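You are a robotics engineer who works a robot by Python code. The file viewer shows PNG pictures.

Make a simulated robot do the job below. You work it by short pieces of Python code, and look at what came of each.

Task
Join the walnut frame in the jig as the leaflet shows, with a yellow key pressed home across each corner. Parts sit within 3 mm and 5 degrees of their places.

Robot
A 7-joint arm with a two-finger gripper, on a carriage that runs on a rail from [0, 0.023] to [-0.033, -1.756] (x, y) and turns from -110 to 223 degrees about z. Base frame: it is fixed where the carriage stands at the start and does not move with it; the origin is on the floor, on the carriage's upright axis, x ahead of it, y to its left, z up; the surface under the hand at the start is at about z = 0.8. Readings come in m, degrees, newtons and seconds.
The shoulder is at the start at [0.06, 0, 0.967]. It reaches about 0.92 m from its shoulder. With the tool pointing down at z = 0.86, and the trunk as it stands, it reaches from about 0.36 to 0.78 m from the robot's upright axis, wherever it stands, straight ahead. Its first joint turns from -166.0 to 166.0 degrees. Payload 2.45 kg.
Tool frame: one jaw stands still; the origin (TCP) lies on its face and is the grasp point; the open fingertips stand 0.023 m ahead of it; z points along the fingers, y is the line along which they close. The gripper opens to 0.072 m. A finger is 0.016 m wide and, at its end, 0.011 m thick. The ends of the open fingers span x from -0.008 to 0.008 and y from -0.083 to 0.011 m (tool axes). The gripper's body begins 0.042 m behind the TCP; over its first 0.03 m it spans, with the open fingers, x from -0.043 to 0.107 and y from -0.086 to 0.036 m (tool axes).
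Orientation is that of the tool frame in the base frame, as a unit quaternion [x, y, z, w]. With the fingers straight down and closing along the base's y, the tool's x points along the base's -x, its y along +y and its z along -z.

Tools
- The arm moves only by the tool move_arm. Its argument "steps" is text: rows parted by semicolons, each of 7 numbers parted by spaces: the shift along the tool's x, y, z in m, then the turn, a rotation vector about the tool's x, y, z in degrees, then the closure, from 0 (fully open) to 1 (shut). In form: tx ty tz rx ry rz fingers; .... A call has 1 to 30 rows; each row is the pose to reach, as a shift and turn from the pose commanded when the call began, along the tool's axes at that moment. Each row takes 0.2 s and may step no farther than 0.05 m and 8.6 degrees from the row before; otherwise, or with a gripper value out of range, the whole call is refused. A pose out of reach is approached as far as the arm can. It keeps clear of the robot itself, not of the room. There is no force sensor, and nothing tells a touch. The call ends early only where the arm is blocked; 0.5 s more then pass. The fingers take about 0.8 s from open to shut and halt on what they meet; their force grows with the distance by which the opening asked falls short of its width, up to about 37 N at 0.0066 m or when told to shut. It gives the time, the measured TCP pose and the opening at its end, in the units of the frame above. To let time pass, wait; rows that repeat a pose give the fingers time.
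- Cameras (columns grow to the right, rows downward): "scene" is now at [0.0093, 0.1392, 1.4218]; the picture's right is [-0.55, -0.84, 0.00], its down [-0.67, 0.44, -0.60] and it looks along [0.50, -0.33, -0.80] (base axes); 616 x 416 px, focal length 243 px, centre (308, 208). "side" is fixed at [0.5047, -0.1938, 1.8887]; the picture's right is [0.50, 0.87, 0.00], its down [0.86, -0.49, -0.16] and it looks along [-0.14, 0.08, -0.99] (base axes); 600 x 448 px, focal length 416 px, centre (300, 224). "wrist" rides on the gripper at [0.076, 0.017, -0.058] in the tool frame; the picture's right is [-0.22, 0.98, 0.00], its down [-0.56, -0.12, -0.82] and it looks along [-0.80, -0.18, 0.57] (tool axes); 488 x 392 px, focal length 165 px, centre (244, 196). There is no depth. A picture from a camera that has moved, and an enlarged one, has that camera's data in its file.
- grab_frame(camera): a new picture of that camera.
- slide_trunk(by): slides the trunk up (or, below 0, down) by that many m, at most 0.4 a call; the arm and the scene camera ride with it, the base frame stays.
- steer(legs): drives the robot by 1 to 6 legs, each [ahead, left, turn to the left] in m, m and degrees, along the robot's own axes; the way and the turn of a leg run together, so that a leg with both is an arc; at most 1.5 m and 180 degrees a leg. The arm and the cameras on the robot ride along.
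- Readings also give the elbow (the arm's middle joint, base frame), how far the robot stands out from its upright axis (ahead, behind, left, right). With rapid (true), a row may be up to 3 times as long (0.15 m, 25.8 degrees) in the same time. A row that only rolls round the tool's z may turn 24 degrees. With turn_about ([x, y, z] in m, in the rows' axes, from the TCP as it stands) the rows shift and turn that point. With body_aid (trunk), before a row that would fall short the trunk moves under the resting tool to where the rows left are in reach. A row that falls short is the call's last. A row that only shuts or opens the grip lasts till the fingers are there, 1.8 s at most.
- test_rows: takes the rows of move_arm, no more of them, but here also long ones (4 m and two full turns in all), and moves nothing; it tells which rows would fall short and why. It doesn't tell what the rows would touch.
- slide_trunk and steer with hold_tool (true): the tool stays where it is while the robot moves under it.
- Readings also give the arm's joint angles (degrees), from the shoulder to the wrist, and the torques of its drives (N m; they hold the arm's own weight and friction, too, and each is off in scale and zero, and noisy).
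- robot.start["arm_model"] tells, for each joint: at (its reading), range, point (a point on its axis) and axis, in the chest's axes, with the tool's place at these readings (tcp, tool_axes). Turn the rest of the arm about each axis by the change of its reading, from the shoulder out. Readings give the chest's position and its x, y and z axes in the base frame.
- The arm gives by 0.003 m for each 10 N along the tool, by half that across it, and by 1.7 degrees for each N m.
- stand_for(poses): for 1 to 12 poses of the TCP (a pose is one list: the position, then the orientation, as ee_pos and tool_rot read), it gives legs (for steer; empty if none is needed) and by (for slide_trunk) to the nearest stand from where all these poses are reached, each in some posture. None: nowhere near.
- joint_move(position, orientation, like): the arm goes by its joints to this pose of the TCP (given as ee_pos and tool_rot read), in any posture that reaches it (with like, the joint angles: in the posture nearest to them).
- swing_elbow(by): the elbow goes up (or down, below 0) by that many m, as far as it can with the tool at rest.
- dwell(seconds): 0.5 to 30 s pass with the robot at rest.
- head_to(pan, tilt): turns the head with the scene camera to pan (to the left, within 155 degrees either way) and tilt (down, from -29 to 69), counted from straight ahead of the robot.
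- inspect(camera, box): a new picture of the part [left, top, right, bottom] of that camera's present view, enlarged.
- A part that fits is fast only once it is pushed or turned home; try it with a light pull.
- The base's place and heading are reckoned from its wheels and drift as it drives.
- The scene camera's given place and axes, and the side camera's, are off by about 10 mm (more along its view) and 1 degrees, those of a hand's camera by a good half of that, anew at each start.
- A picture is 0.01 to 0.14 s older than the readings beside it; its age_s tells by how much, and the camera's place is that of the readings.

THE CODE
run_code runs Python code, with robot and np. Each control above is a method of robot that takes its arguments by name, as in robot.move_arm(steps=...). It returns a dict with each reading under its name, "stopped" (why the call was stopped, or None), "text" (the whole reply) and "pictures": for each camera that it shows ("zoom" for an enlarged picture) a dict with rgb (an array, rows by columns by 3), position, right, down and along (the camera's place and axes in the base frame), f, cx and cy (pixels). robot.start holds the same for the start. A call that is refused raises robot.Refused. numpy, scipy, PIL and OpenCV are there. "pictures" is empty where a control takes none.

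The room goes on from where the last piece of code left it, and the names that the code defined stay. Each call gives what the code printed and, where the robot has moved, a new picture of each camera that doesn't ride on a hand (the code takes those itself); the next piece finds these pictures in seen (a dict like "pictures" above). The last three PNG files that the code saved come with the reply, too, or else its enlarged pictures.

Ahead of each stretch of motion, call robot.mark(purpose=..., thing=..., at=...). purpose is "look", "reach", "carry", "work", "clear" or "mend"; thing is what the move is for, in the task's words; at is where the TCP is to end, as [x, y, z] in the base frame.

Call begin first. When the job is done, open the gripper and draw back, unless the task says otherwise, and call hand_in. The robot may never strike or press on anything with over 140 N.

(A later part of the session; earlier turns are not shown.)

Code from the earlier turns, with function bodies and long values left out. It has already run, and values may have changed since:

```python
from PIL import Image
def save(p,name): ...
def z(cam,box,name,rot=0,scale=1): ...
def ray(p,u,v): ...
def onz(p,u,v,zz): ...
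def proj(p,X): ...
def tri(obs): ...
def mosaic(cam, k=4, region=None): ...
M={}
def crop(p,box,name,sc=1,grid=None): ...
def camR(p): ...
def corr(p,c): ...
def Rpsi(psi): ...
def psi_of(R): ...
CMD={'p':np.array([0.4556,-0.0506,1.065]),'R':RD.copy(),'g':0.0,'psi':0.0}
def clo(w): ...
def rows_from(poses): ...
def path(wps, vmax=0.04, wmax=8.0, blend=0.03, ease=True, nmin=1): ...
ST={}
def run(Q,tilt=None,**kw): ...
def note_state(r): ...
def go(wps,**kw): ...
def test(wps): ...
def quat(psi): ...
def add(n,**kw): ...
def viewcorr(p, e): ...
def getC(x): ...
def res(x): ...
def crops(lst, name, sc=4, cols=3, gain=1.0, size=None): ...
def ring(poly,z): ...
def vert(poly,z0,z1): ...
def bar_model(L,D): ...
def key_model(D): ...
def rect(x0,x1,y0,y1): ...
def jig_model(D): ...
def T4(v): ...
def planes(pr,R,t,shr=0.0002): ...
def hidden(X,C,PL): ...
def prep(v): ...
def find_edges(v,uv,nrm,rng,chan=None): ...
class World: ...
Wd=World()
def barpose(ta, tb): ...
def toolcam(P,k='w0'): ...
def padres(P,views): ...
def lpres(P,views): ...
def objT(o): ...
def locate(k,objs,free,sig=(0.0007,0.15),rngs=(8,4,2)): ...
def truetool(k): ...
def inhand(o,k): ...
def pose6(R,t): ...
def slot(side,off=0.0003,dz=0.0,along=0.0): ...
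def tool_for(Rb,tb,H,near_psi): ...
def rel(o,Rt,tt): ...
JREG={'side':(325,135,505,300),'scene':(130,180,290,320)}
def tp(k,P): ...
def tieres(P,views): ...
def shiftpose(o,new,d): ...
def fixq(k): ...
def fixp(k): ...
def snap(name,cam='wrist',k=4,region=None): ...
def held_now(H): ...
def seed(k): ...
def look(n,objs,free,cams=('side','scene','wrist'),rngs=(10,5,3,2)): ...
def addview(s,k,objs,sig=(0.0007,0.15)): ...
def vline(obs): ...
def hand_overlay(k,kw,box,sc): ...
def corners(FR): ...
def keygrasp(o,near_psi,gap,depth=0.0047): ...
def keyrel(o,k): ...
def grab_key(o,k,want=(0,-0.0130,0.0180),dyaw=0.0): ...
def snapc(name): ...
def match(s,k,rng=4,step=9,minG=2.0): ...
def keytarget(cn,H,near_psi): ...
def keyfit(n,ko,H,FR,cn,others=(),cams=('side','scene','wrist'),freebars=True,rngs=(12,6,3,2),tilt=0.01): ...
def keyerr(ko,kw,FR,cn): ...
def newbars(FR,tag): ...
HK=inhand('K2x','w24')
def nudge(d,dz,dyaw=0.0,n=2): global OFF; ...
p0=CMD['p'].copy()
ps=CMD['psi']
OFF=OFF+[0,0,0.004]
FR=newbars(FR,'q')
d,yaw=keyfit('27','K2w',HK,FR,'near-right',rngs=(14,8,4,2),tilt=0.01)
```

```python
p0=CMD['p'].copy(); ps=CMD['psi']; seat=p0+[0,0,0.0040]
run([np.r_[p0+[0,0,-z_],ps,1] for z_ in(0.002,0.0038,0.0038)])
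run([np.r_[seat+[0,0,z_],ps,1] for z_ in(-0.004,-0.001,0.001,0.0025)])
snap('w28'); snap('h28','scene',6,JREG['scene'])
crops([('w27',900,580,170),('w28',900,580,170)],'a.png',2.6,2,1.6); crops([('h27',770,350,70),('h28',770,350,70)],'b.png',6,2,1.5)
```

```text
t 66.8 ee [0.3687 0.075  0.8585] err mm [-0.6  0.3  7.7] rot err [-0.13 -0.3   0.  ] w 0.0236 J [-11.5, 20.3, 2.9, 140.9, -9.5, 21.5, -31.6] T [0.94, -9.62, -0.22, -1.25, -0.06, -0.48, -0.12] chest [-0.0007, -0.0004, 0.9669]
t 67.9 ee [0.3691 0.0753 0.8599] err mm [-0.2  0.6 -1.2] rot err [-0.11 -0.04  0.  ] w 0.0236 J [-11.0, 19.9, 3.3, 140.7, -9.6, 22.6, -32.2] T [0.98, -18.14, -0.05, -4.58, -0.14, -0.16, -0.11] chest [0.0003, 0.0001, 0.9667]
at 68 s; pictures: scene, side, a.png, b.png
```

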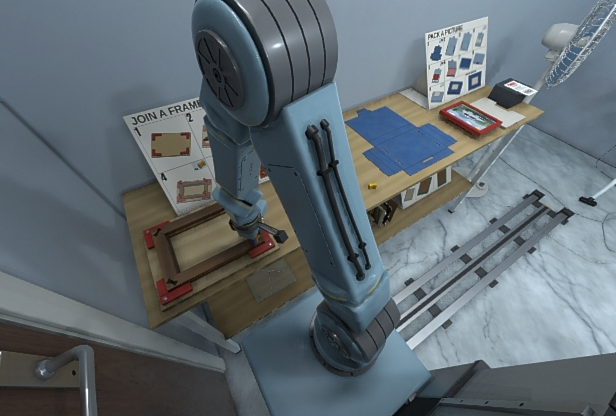

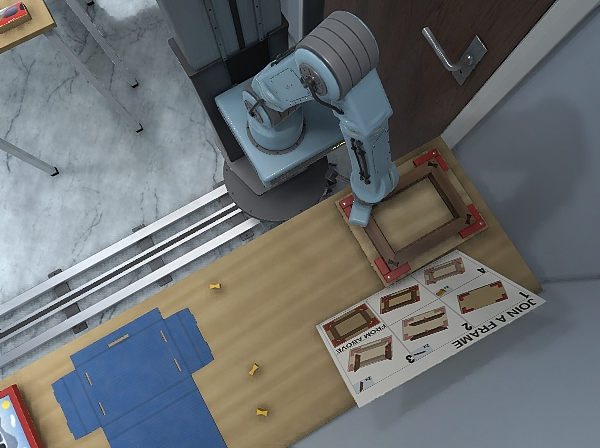

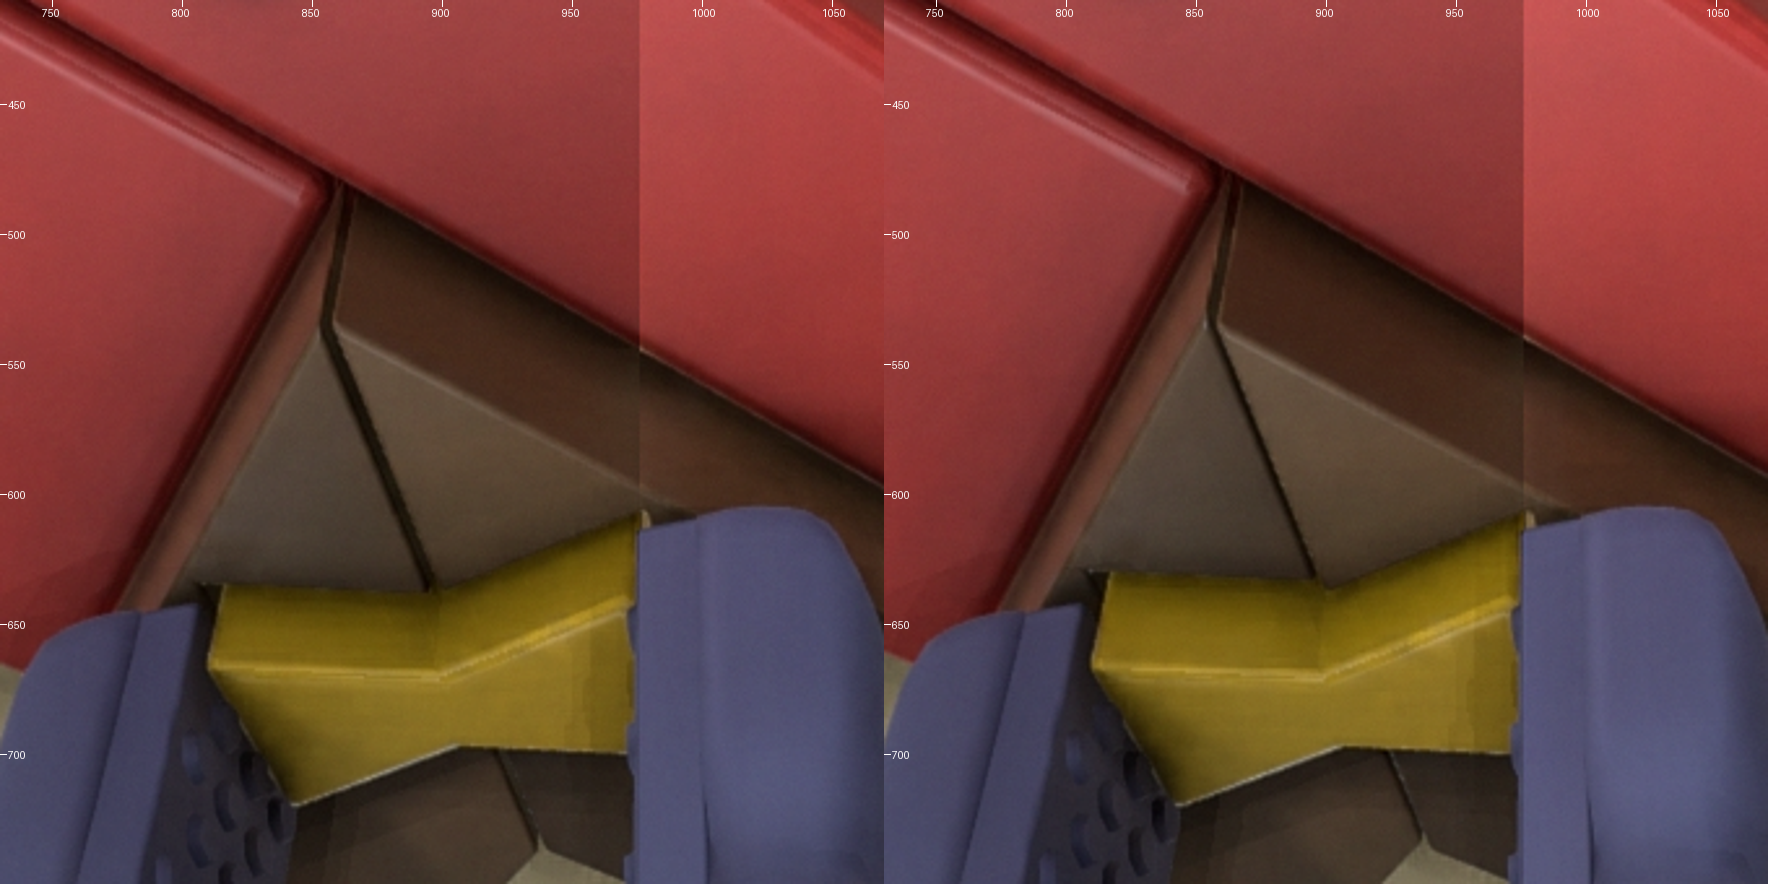

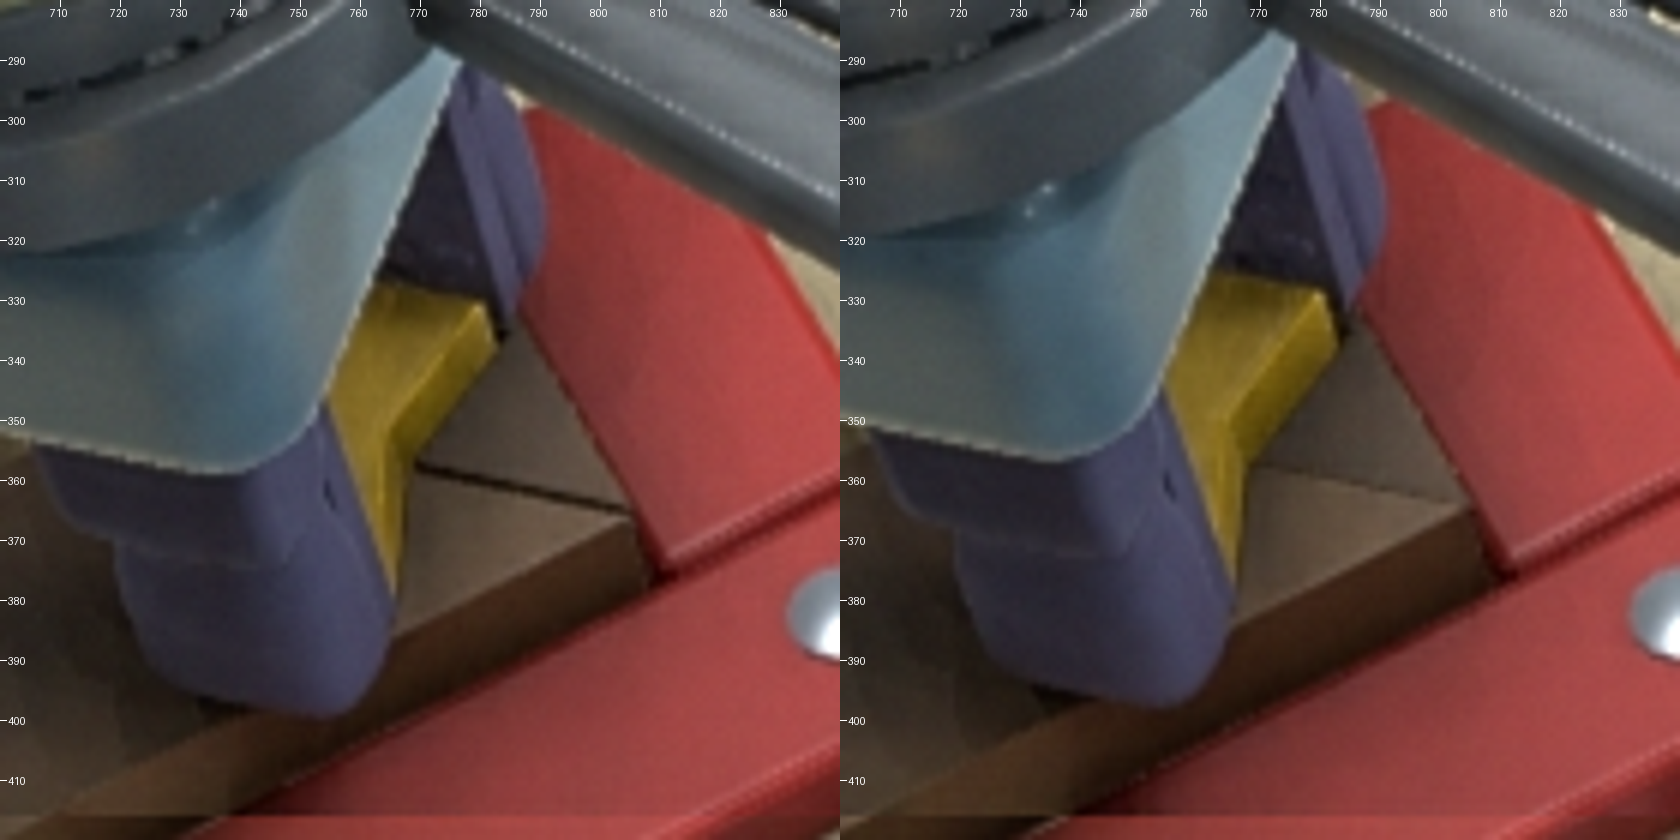

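```python
snap('s28','side',6,JREG['side'])
for o in ['L1','S1']: Wd.par(o+'u',pose6(*Wd.pose(o+'qj')),[0.001,0.001,0.002,0.005,0.02,0.02])
OFF=np.array([0,0.0018,-0.001]); Wd.par('K2u',held_now(inhand('K2w','w27')),[1,1,1,1,0.005,0.005])
ob=['K2u','L1u','S1u','L2qj','S2qj','J']
for k in['w28','h28','s28']: Wd.addview(k,ob)
Wd.P['e_w28'][:3]=CMD['p']+OFF-M['w28']['ee']
Wd.refine(['K2u','L1u','S1u'],['w28','h28','s28'],(8,5,3,2))
zb=Wd.pose('J')[1][2]
for o in['L1u','S1u']:
    R,t=Wd.pose(o); h=Wd.P['len'][0 if o[0]=='L' else 1]/2
    print(o,[round(((t+R@np.array(q))[2]-zb)*1000,2) for q in[(-h,0,0),(h,0,0),(-h+0.035,0.035,0),(h-0.035,0.035,0)]],np.degrees(Wd.P[o][4:]))
print('key bottom over board',(Wd.P['K2u'][2]-zb)*1000,(Wd.P['K2w'][2]-zb)*1000); keyrel('K2u','w28')
a=M['w27']['rgb'].astype(float);b=M['w28']['rgb'].astype(float)
im=np.stack([a.mean(2),b.mean(2),b.mean(2)],-1)*2.2
Image.fromarray(np.clip(im,0,255).astype(np.uint8)).crop((500,350,1750,1100)).resize((1875,1125),Image.BICUBIC).save('a.png')
```

```text
w28 {'K2u': (46, 0.36), 'L1u': (122, 0.24), 'S1u': (78, 0.39), 'L2qj': (67, 0.5), 'S2qj': (87, 0.33), 'J': (241, 0.41)}
h28 {'K2u': (8, 0.64), 'L1u': (107, 0.16), 'S1u': (17, 0.6), 'L2qj': (121, 0.36), 'S2qj': (147, 0.49), 'J': (159, 0.34)}
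s28 {'K2u': (1, 0.2), 'L1u': (116, 0.4), 'S1u': (103, 0.21), 'L2qj': (164, 0.59), 'S2qj': (164, 0.48), 'J': (203, 0.24)}
L1u [np.float64(0.34), np.float64(0.76), np.float64(0.4), np.float64(0.7)] [-0.0002 -0.0928]
S1u [np.float64(-0.5), np.float64(0.03), np.float64(-0.42), np.float64(-0.07)] [-0.011  -0.1547]
key bottom over board 9.25207539066819 8.235863585963843
K2u top centre in tool mm [  0.26 -11.65  17.46] yaw 0.73 up axis [ 0.006 -0.003 -1.   ]
at 68 s; pictures: a.png
```

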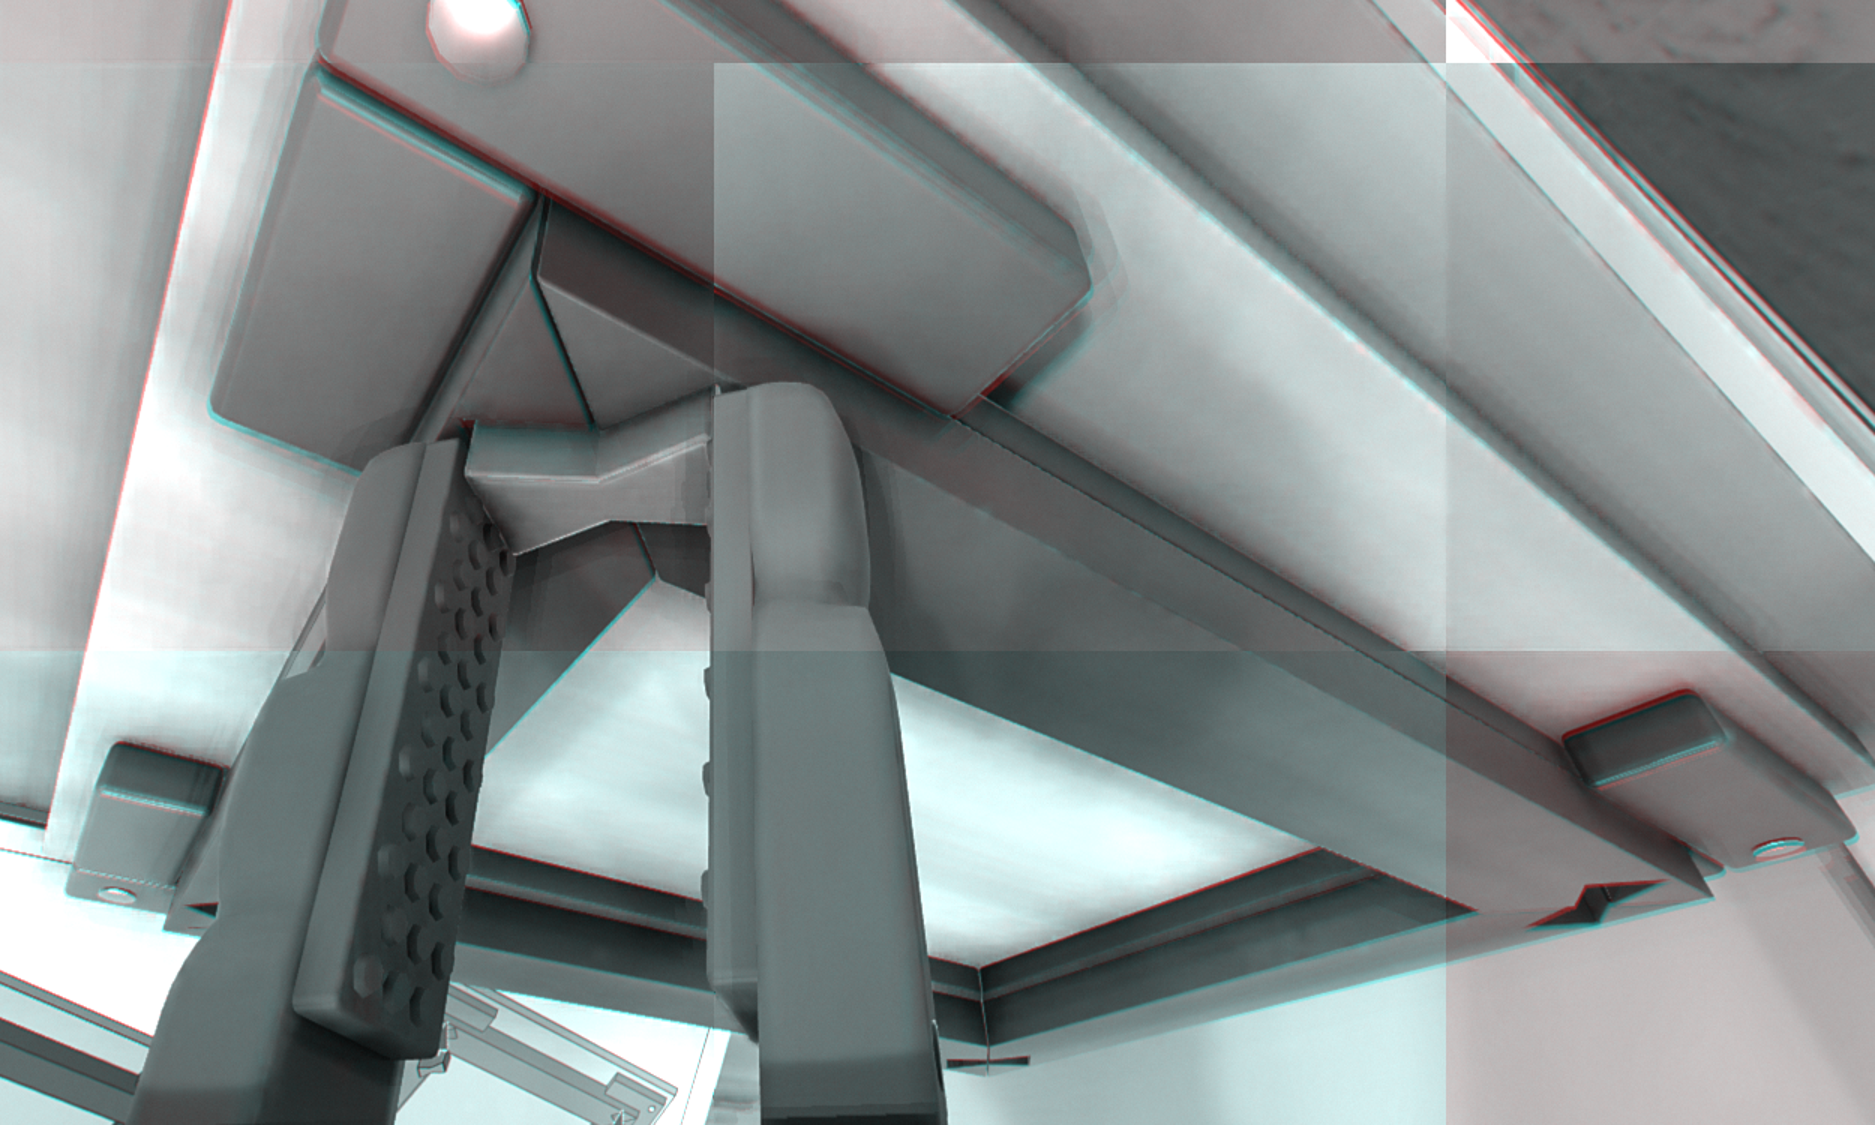

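```python
sh=np.array([0.00062,-0.00065,0]); ps=CMD['psi']; seat2=seat+sh
run([np.r_[seat2+[0,0,z_],ps,1] for z_ in(0.002,0.001,-0.001,-0.004,-0.007,-0.007)])
snap('w29')
run([np.r_[seat2+[0,0,z_],ps,1] for z_ in(-0.003,0,0.002,0.003)])
snap('w30')
crops([('w29',900,580,170),('w30',900,580,170)],'a.png',2.6,2,1.6)
```

```text
t 69.2 ee [0.3691 0.074  0.8593] err mm [-0.8 -0.   7.7] rot err [-0.23 -0.34  0.  ] w 0.0236 J [-11.2, 20.4, 3.0, 140.8, -9.6, 21.5, -31.7] T [1.5, -10.29, -0.15, -1.69, -0.09, -0.51, -0.15] chest [-0.0005, 0.0005, 0.9676]
t 70.4 ee [0.3695 0.0754 0.8609] err mm [-0.4  1.4 -0.7] rot err [-0.11 -0.04  0.  ] w 0.0236 J [-10.7, 19.9, 3.5, 140.6, -9.6, 22.7, -32.4] T [1.3, -18.5, -0.05, -4.46, -0.07, -0.24, -0.19] chest [0.0006, 0.0014, 0.9667]
at 70 s; pictures: scene, side, a.png
```

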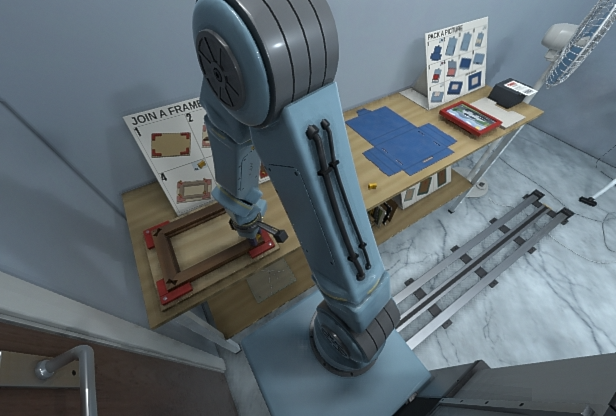

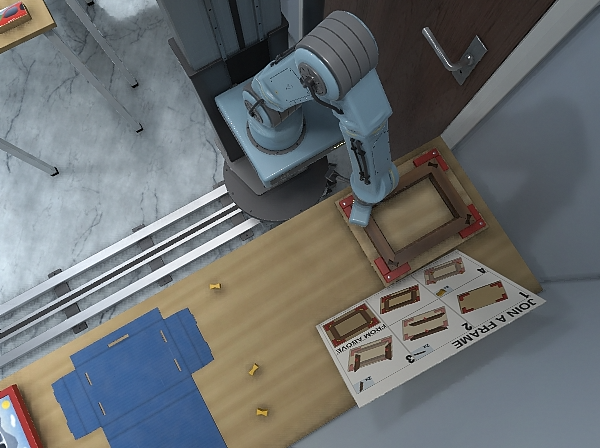

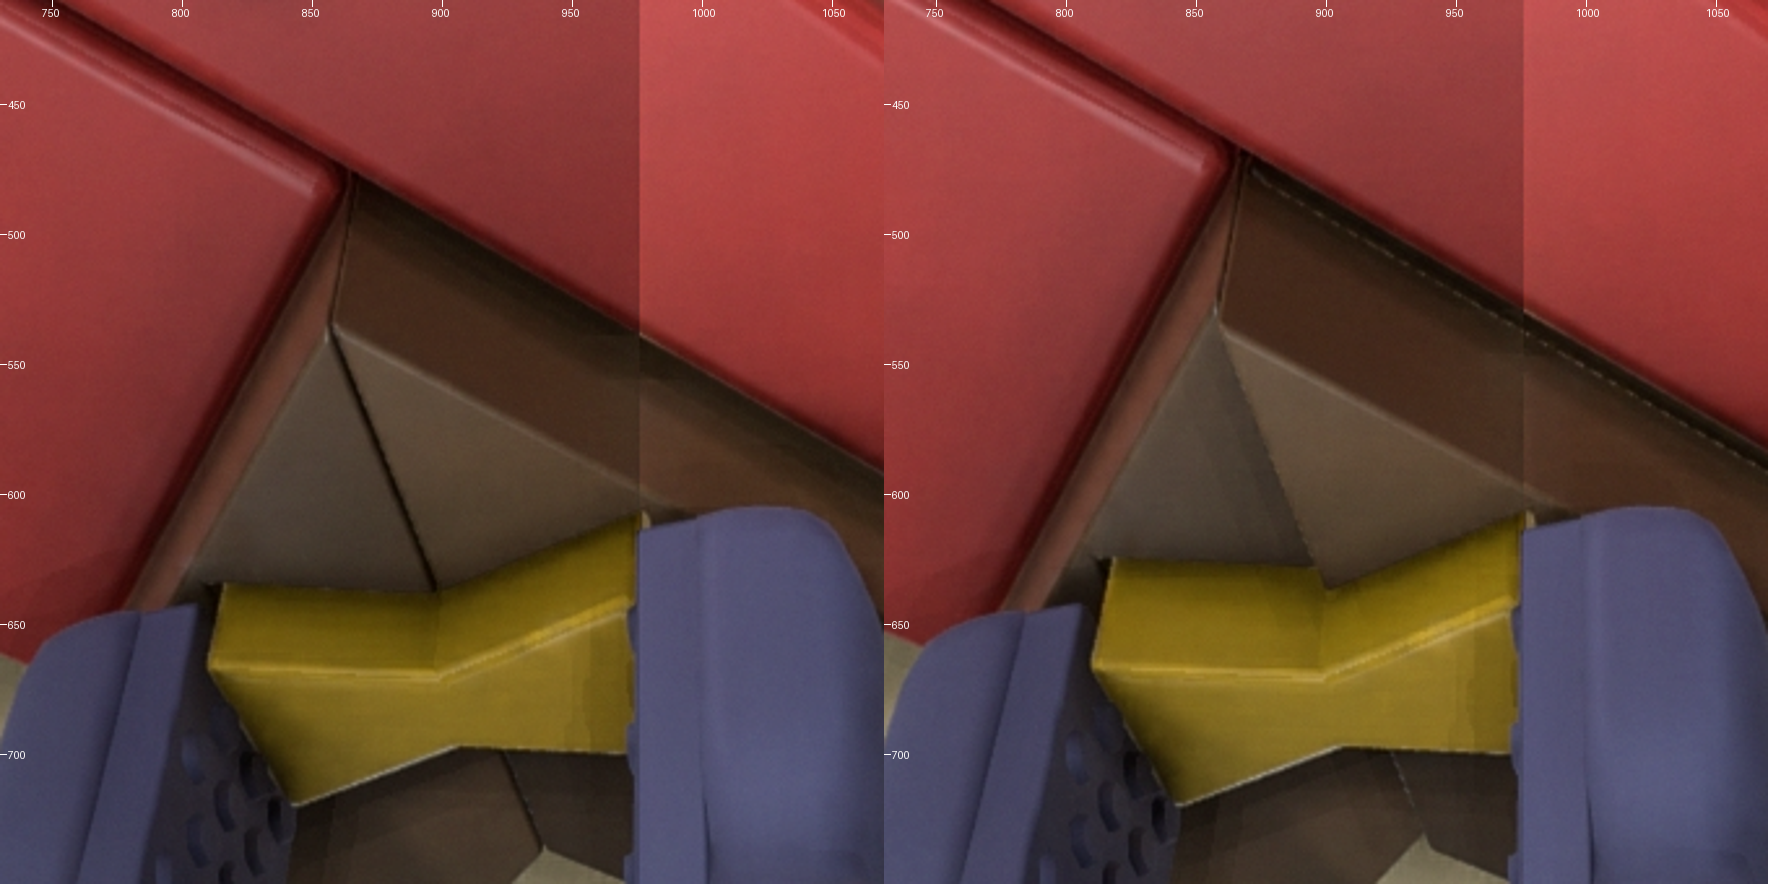

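```python
def release_key(seat,ps,pre=(0.0012,-0.0005,-0.0005)):
    ty=Rpsi(ps)[:,1]; c=clo(0.034)
    run([np.r_[seat+[0,0,z_],ps,1] for z_ in pre])
    robot.mark(purpose='clear',thing='yellow key',at=(seat+[0,0,0.03]).tolist())
    p=seat+[0,0,pre[-1]]
    run([np.r_[p,ps,c],np.r_[p+ty*0.0015+[0,0,0.003],ps,c],np.r_[p+ty*0.002+[0,0,0.014],ps,c]])
release_key(seat2,ps)
OFF=np.array([-0.0002,0.0015,0.0])
g,psi=keygrasp('K3',20,0.003); g=g-OFF; print(g,psi); c=clo(0.034)
robot.mark(purpose='reach',thing='second yellow key',at=g.tolist())
p0=CMD['p'].copy()
go([(p0+[0.01,-0.02,0.022],CMD['psi'],c),((0.50,-0.25,0.90),28,c),(g+[-0.005,0.006,0.045],psi,c),(g+[0,0,0.026],psi,c),(g+[0,0,0.014],psi,c)],blend=0.05,vmax=0.045)
Wd.par('K3a',Wd.P['K3']); FR=newbars(FR,'r')
v=Wd.P['K2w'].copy(); v[:2]+=sh[:2]; Wd.par('KA',v,[1,1,1,1,0.005,0.005])
Wd.P[FR[0]][:2]+=[0.0003,-0.0005]
look('31',FR+['KA','J'],FR+['KA'],cams=('side','scene'),rngs=(5,3,2)); CN=corners(FR)
print('key A',(Wd.P['KA'][:3]-CN['near-right'][0])*1000)
look('31',['K3a','K4'],['K3a'],cams=('wrist',),rngs=(14,8,4,2))
keyrel('K3a','w31'); print((truetool('w31')[0]-CMD['p'])*1000); Wd.show(['K3a','K3'])
Wd.draw('w31',box=(400,300,1400,1100)).save('a.png')
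crops([('s31',200,425,60),('s31',410,770,60),('s31',650,170,60),('s31',865,500,60)],'b.png',5,2,1.5)
```

```text
t 71.1 ee [0.3703 0.0747 0.8581] err mm [0.4 0.7 0. ] rot err [0. 0. 0.] w 0.0236 J [-10.5, 20.3, 3.6, 140.7, -9.4, 22.0, -32.4] T [1.51, -16.34, -1.04, -3.44, -0.29, -0.47, -0.05] chest [0.0004, 0.0015, 0.9668]
t 72.4 ee [0.3673 0.0767 0.8698] err mm [-1.2  1.3 -2.3] rot err [0. 0. 0.] w 0.0338 J [-10.5, 18.2, 4.0, 140.4, -9.7, 24.8, -33.1] T [1.18, -16.73, -0.12, -4.37, -0.21, -0.22, -0.03] chest [0.0007, 0.0014, 0.9667]
[ 0.5854 -0.3594  0.8385] 23.00408369054216
t 75.5 ee [ 0.5833 -0.3575  0.8498] err mm [-2.1  1.9 -2.7] rot err [ 0.22  0.05 -0.05] w 0.0338 J [32.2, 52.5, -4.2, 72.0, -13.8, 65.5, -77.8] T [0.68, -35.76, -0.53, -7.91, -0.1, -0.37, -0.05] chest [0.0006, 0.0014, 0.9663]
s31 {'L1rj': (160, 0.16), 'L2rj': (163, 0.68), 'S1rj': (147, 0.22), 'S2rj': (164, 0.57), 'KA': (18, 0.17), 'J': (234, 0.22)}
h31 {'L1rj': (115, 0.19), 'L2rj': (155, 0.36), 'S1rj': (126, 0.39), 'S2rj': (147, 0.41), 'KA': (19, 0.14), 'J': (196, 0.3)}
near-right [0.3783 0.0676 0.835 ] gap 0.27 shear 0.10 axis -46.2
far-right [0.5472 0.0641 0.835 ] gap 0.51 shear 0.07 axis 43.8
far-left [0.552  0.2931 0.835 ] gap 0.57 shear -0.19 axis 133.8
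near-left [0.3831 0.2966 0.835 ] gap 0.61 shear 0.57 axis -136.2
key A [  0.3137  -0.0522 -13.6298]
w31 {'K3a': (94, 0.26), 'K4': (19, 0.12)}
K3a top centre in tool mm [ -1.91 -16.78  30.06] yaw -0.22 up axis [ 0.003  0.003 -1.   ]
[-2.3225  2.2451 -1.7869]
K3a [ 591.33 -371.78 1976.22] +- [0.43 0.27 5.93]
K3 [ 591.2  -371.91 1972.29] +- [0.]
at 76 s; pictures: scene, side, a.png, b.png
```

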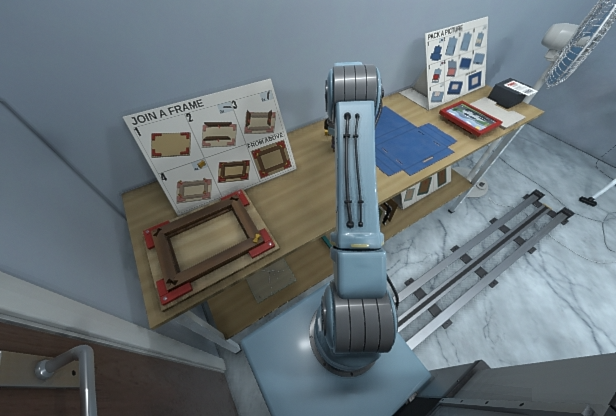

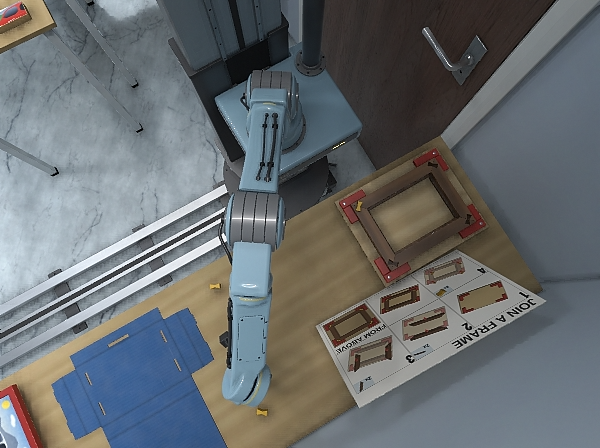

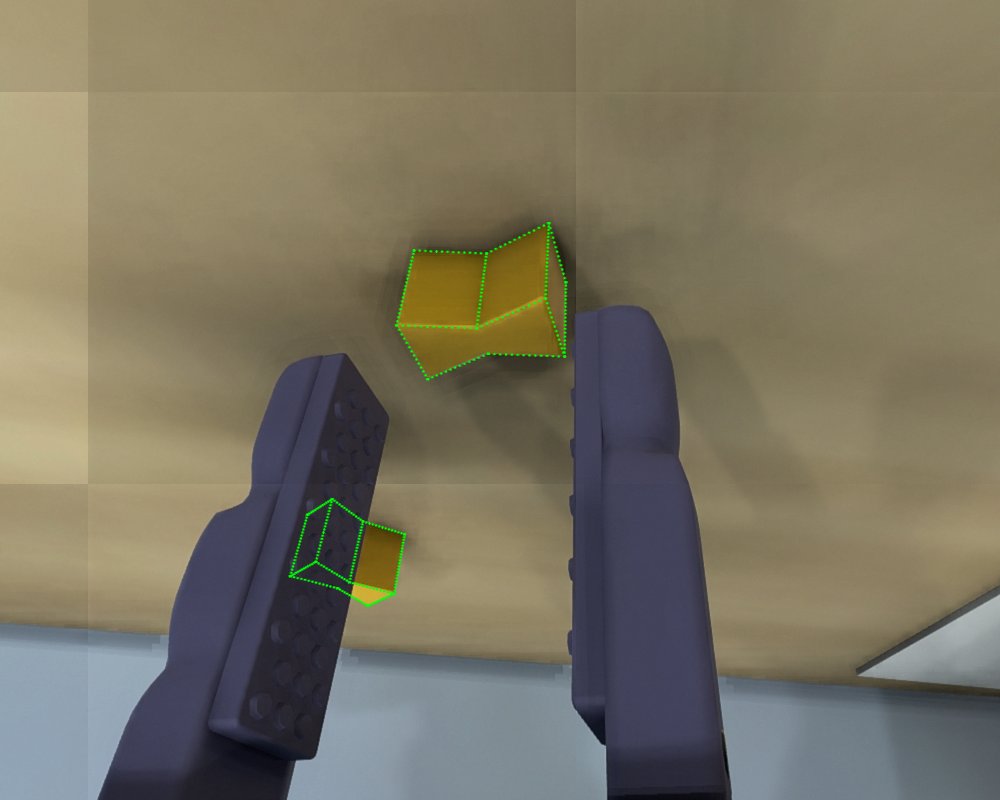

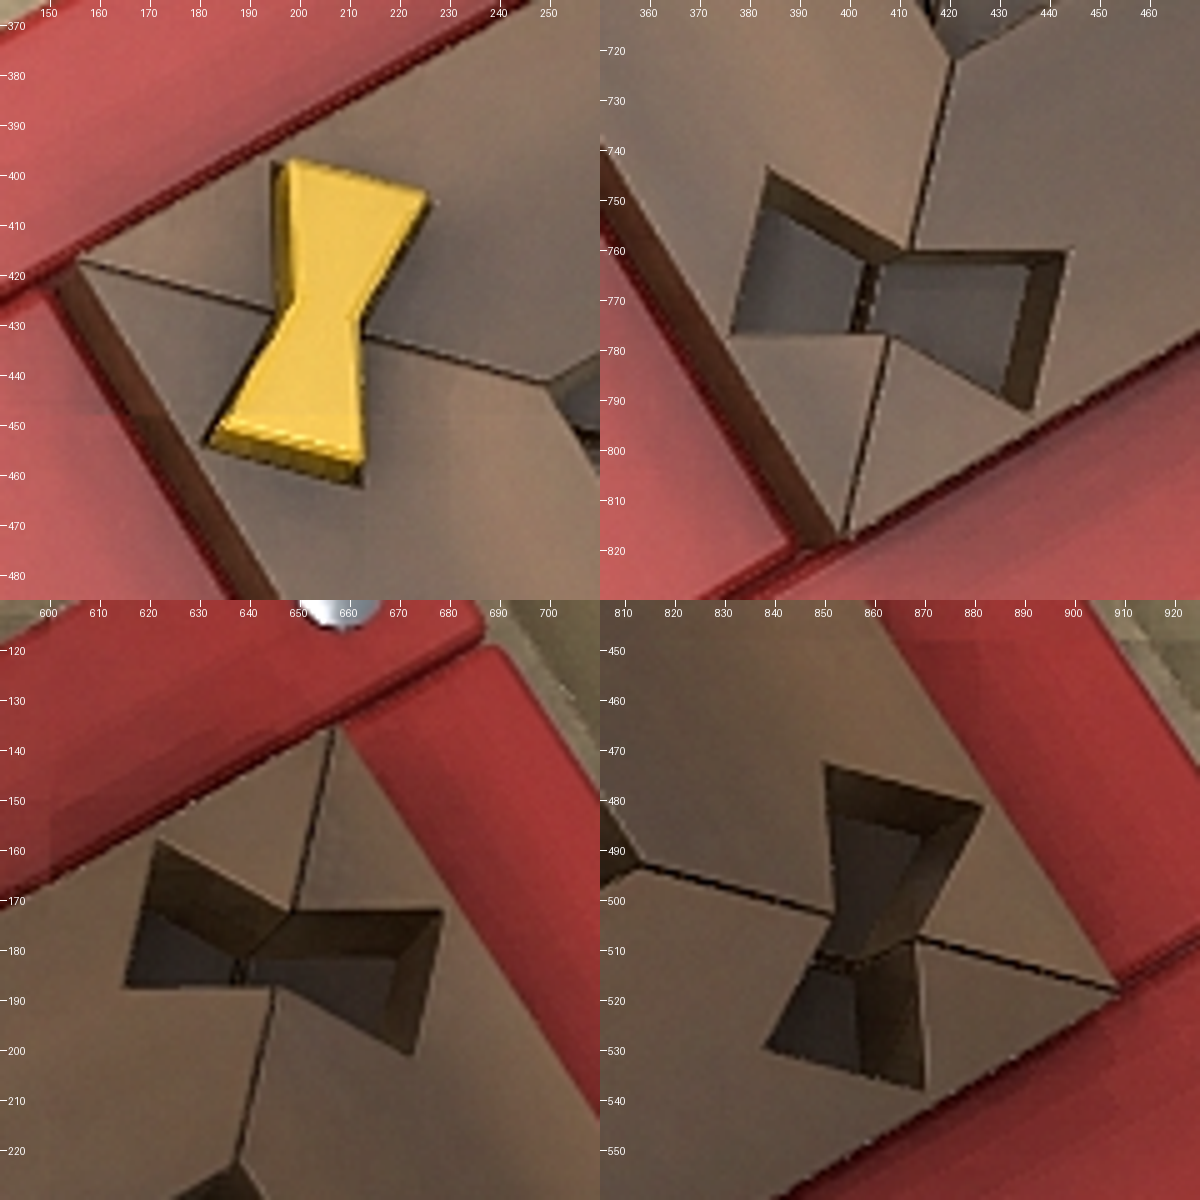

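```python
def grab_key(o,k,want=(0,-0.0130,0.0180),dyaw=0.0):
    top,ax=keyrel(o,k); Rr=CMD['R']; d=Rr@(top-np.array(want)); p0=CMD['p'].copy(); c=CMD['g']; ps=CMD['psi']+dyaw
    robot.mark(purpose='reach',thing='yellow key',at=(p0+d).tolist())
    run([np.r_[p0+d*[0.45,0.45,0.45],ps,c],np.r_[p0+d*[0.75,0.75,0.85],ps,c],np.r_[p0+d,ps,c],np.r_[p0+d,ps,1],np.r_[p0+d,ps,1]])
    return d
def held_key(n,o,others=()):
    k='w'+n; snap(k); Wd.addview(k,[o]+list(others))
    p,Rr=truetool(k); t=p+Rr@np.array([0,-0.0118,0.0372]); ps=psi_of(Rr)
    Wd.P['e_'+k][2]=Wd.P['zt'][0]-t[2]
    Wd.par(o,[t[0],t[1],np.radians(ps+90)]); Wd.extra=[]; Wd.refine([o],[k],(14,8,4,2)); keyrel(o,k)
    return inhand(o,k)
grab_key('K3a','w31',want=(-0.0005,-0.0135,0.0180))
HK=held_key('32','K3b',['K4'])
Wd.draw('w32',box=(650,450,1150,850),sc=2).save('a.png')
```

```text
K3a top centre in tool mm [ -1.91 -16.78  30.06] yaw -0.22 up axis [ 0.003  0.003 -1.   ]
t 77.2 ee [ 0.5873 -0.3611  0.8395] err mm [-0.7  0.7 -1. ] rot err [ 0.22  0.05 -0.05] w 0.0235 J [32.3, 54.0, -4.1, 70.7, -13.7, 65.2, -77.7] T [1.22, -36.51, -0.72, -8.4, -0.22, -0.27, -0.14] chest [0.0006, 0.0014, 0.9663]
w32 {'K3b': (82, 0.32), 'K4': (5, 0.24)}
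K3b top centre in tool mm [  0.42 -11.87  19.05] yaw 0.19 up axis [ 0.003  0.001 -1.   ]
at 77 s; pictures: scene, side, a.png
```

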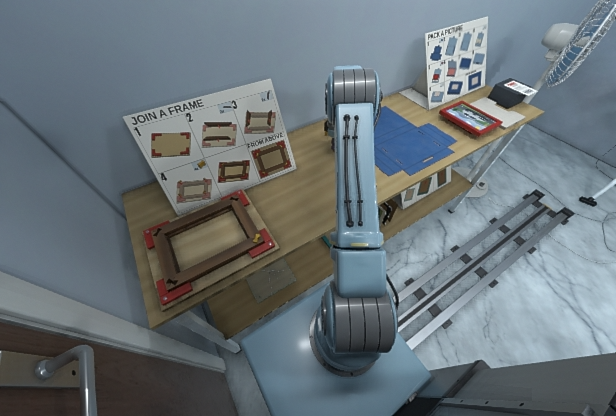

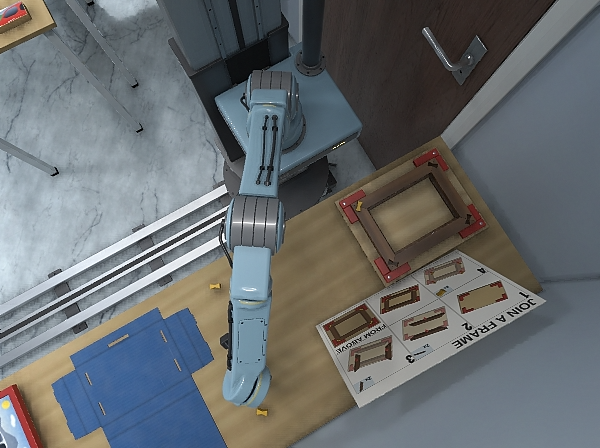

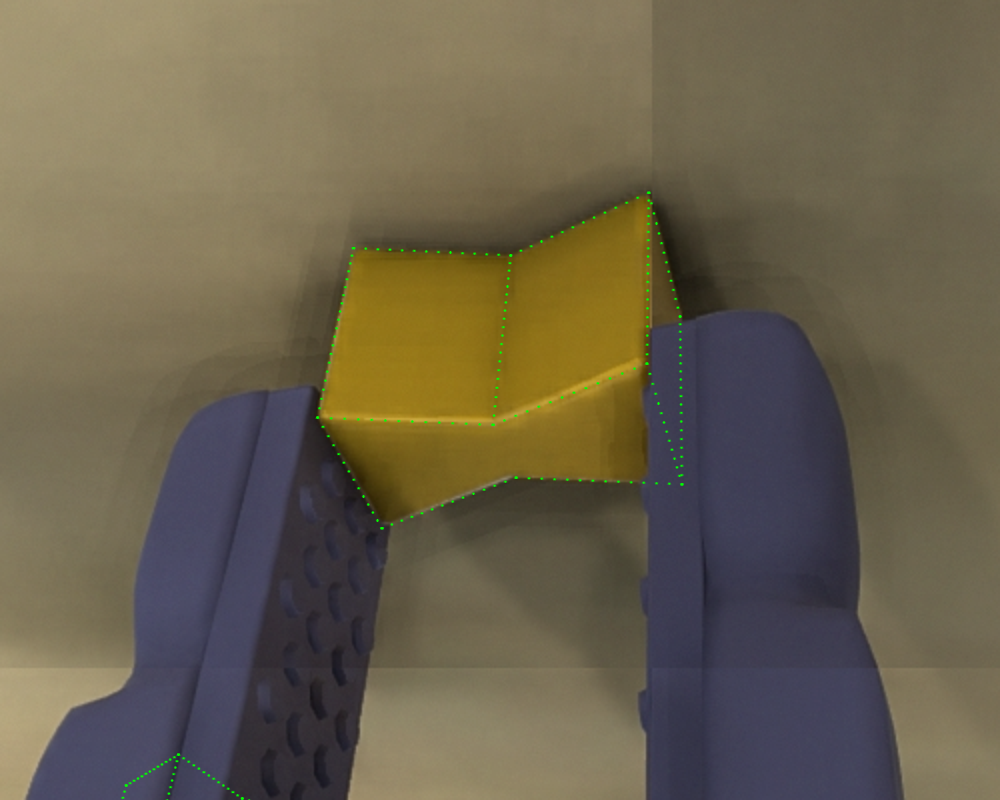

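```python
pt,ps=keytarget(CN['far-left'],HK,44); OFF=np.array([0.0003,0.0015,0.0]); pt=pt-OFF; print(pt,ps)
robot.mark(purpose='carry',thing='second yellow key',at=(pt-[0,0,0.013]).tolist())
p0=CMD['p'].copy()
Q=path([(p0+[-0.003,0.003,0.045],CMD['psi'],1),((0.50,-0.23,0.908),27,1),((0.51,0.17,0.908),40,1),(pt+[0,0,0.03],ps,1),(pt+[0,0,0.012],ps,1)],vmax=0.045,blend=0.05)
run(np.r_[Q,[np.r_[pt+[0,0,0.006],ps,1],np.r_[pt+[0,0,0.0035],ps,1],np.r_[pt+[0,0,0.0035],ps,1]]]); print(ST['elbow'])
FR=newbars(FR,'s')
d,yaw=keyfit('33','K3x',HK,FR,'far-left',others=['KA'],cams=('side','wrist'))
Wd.draw('w33').save('a.png'); Wd.draw('w33',box=(650,380,1150,780),sc=3).save('b.png')
```

```text
[0.5437 0.3004 0.8734] 43.891991672144364
t 81.7 ee [0.5428 0.3006 0.8766] err mm [-0.9  0.2 -0.3] rot err [ 0.06  0.15 -0.1 ] w 0.0235 J [-29.9, 42.0, 3.2, 89.3, -17.8, 57.0, -25.0] T [1.58, -29.94, -0.1, -7.63, -0.14, -0.2, -0.08] chest [0.0005, 0.0014, 0.967]
[0.3192, 0.1529, 1.243]
s33 {'K3x': (21, 0.31), 'L1sj': (159, 0.18), 'L2sj': (150, 0.71), 'S1sj': (148, 0.27), 'S2sj': (146, 0.58), 'J': (199, 0.26), 'KA': (18, 0.2)}
w33 {'K3x': (82, 0.36), 'L2sj': (154, 0.9), 'S2sj': (161, 0.47), 'J': (47, 0.27)}
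near-right [0.3784 0.0675 0.835 ] gap 0.39 shear 0.16 axis -46.2
far-right [0.5473 0.064  0.835 ] gap 0.21 shear 0.05 axis 43.8
far-left [0.5521 0.293  0.835 ] gap 0.58 shear -0.44 axis 133.8
near-left [0.3832 0.2965 0.835 ] gap 0.71 shear 0.38 axis -136.2
key bottom off pocket: xyz [ 0.17 -0.03  3.54] along key -0.14 across -0.10 yaw -0.06 up [ 0.004 -0.008  1.   ] true-cmd [0.75 1.13 0.13]
K3x top centre in tool mm [  0.47 -11.87  19.08] yaw 0.29 up axis [-0.002 -0.004 -1.   ]
at 82 s; pictures: scene, side, a.png, b.png
```

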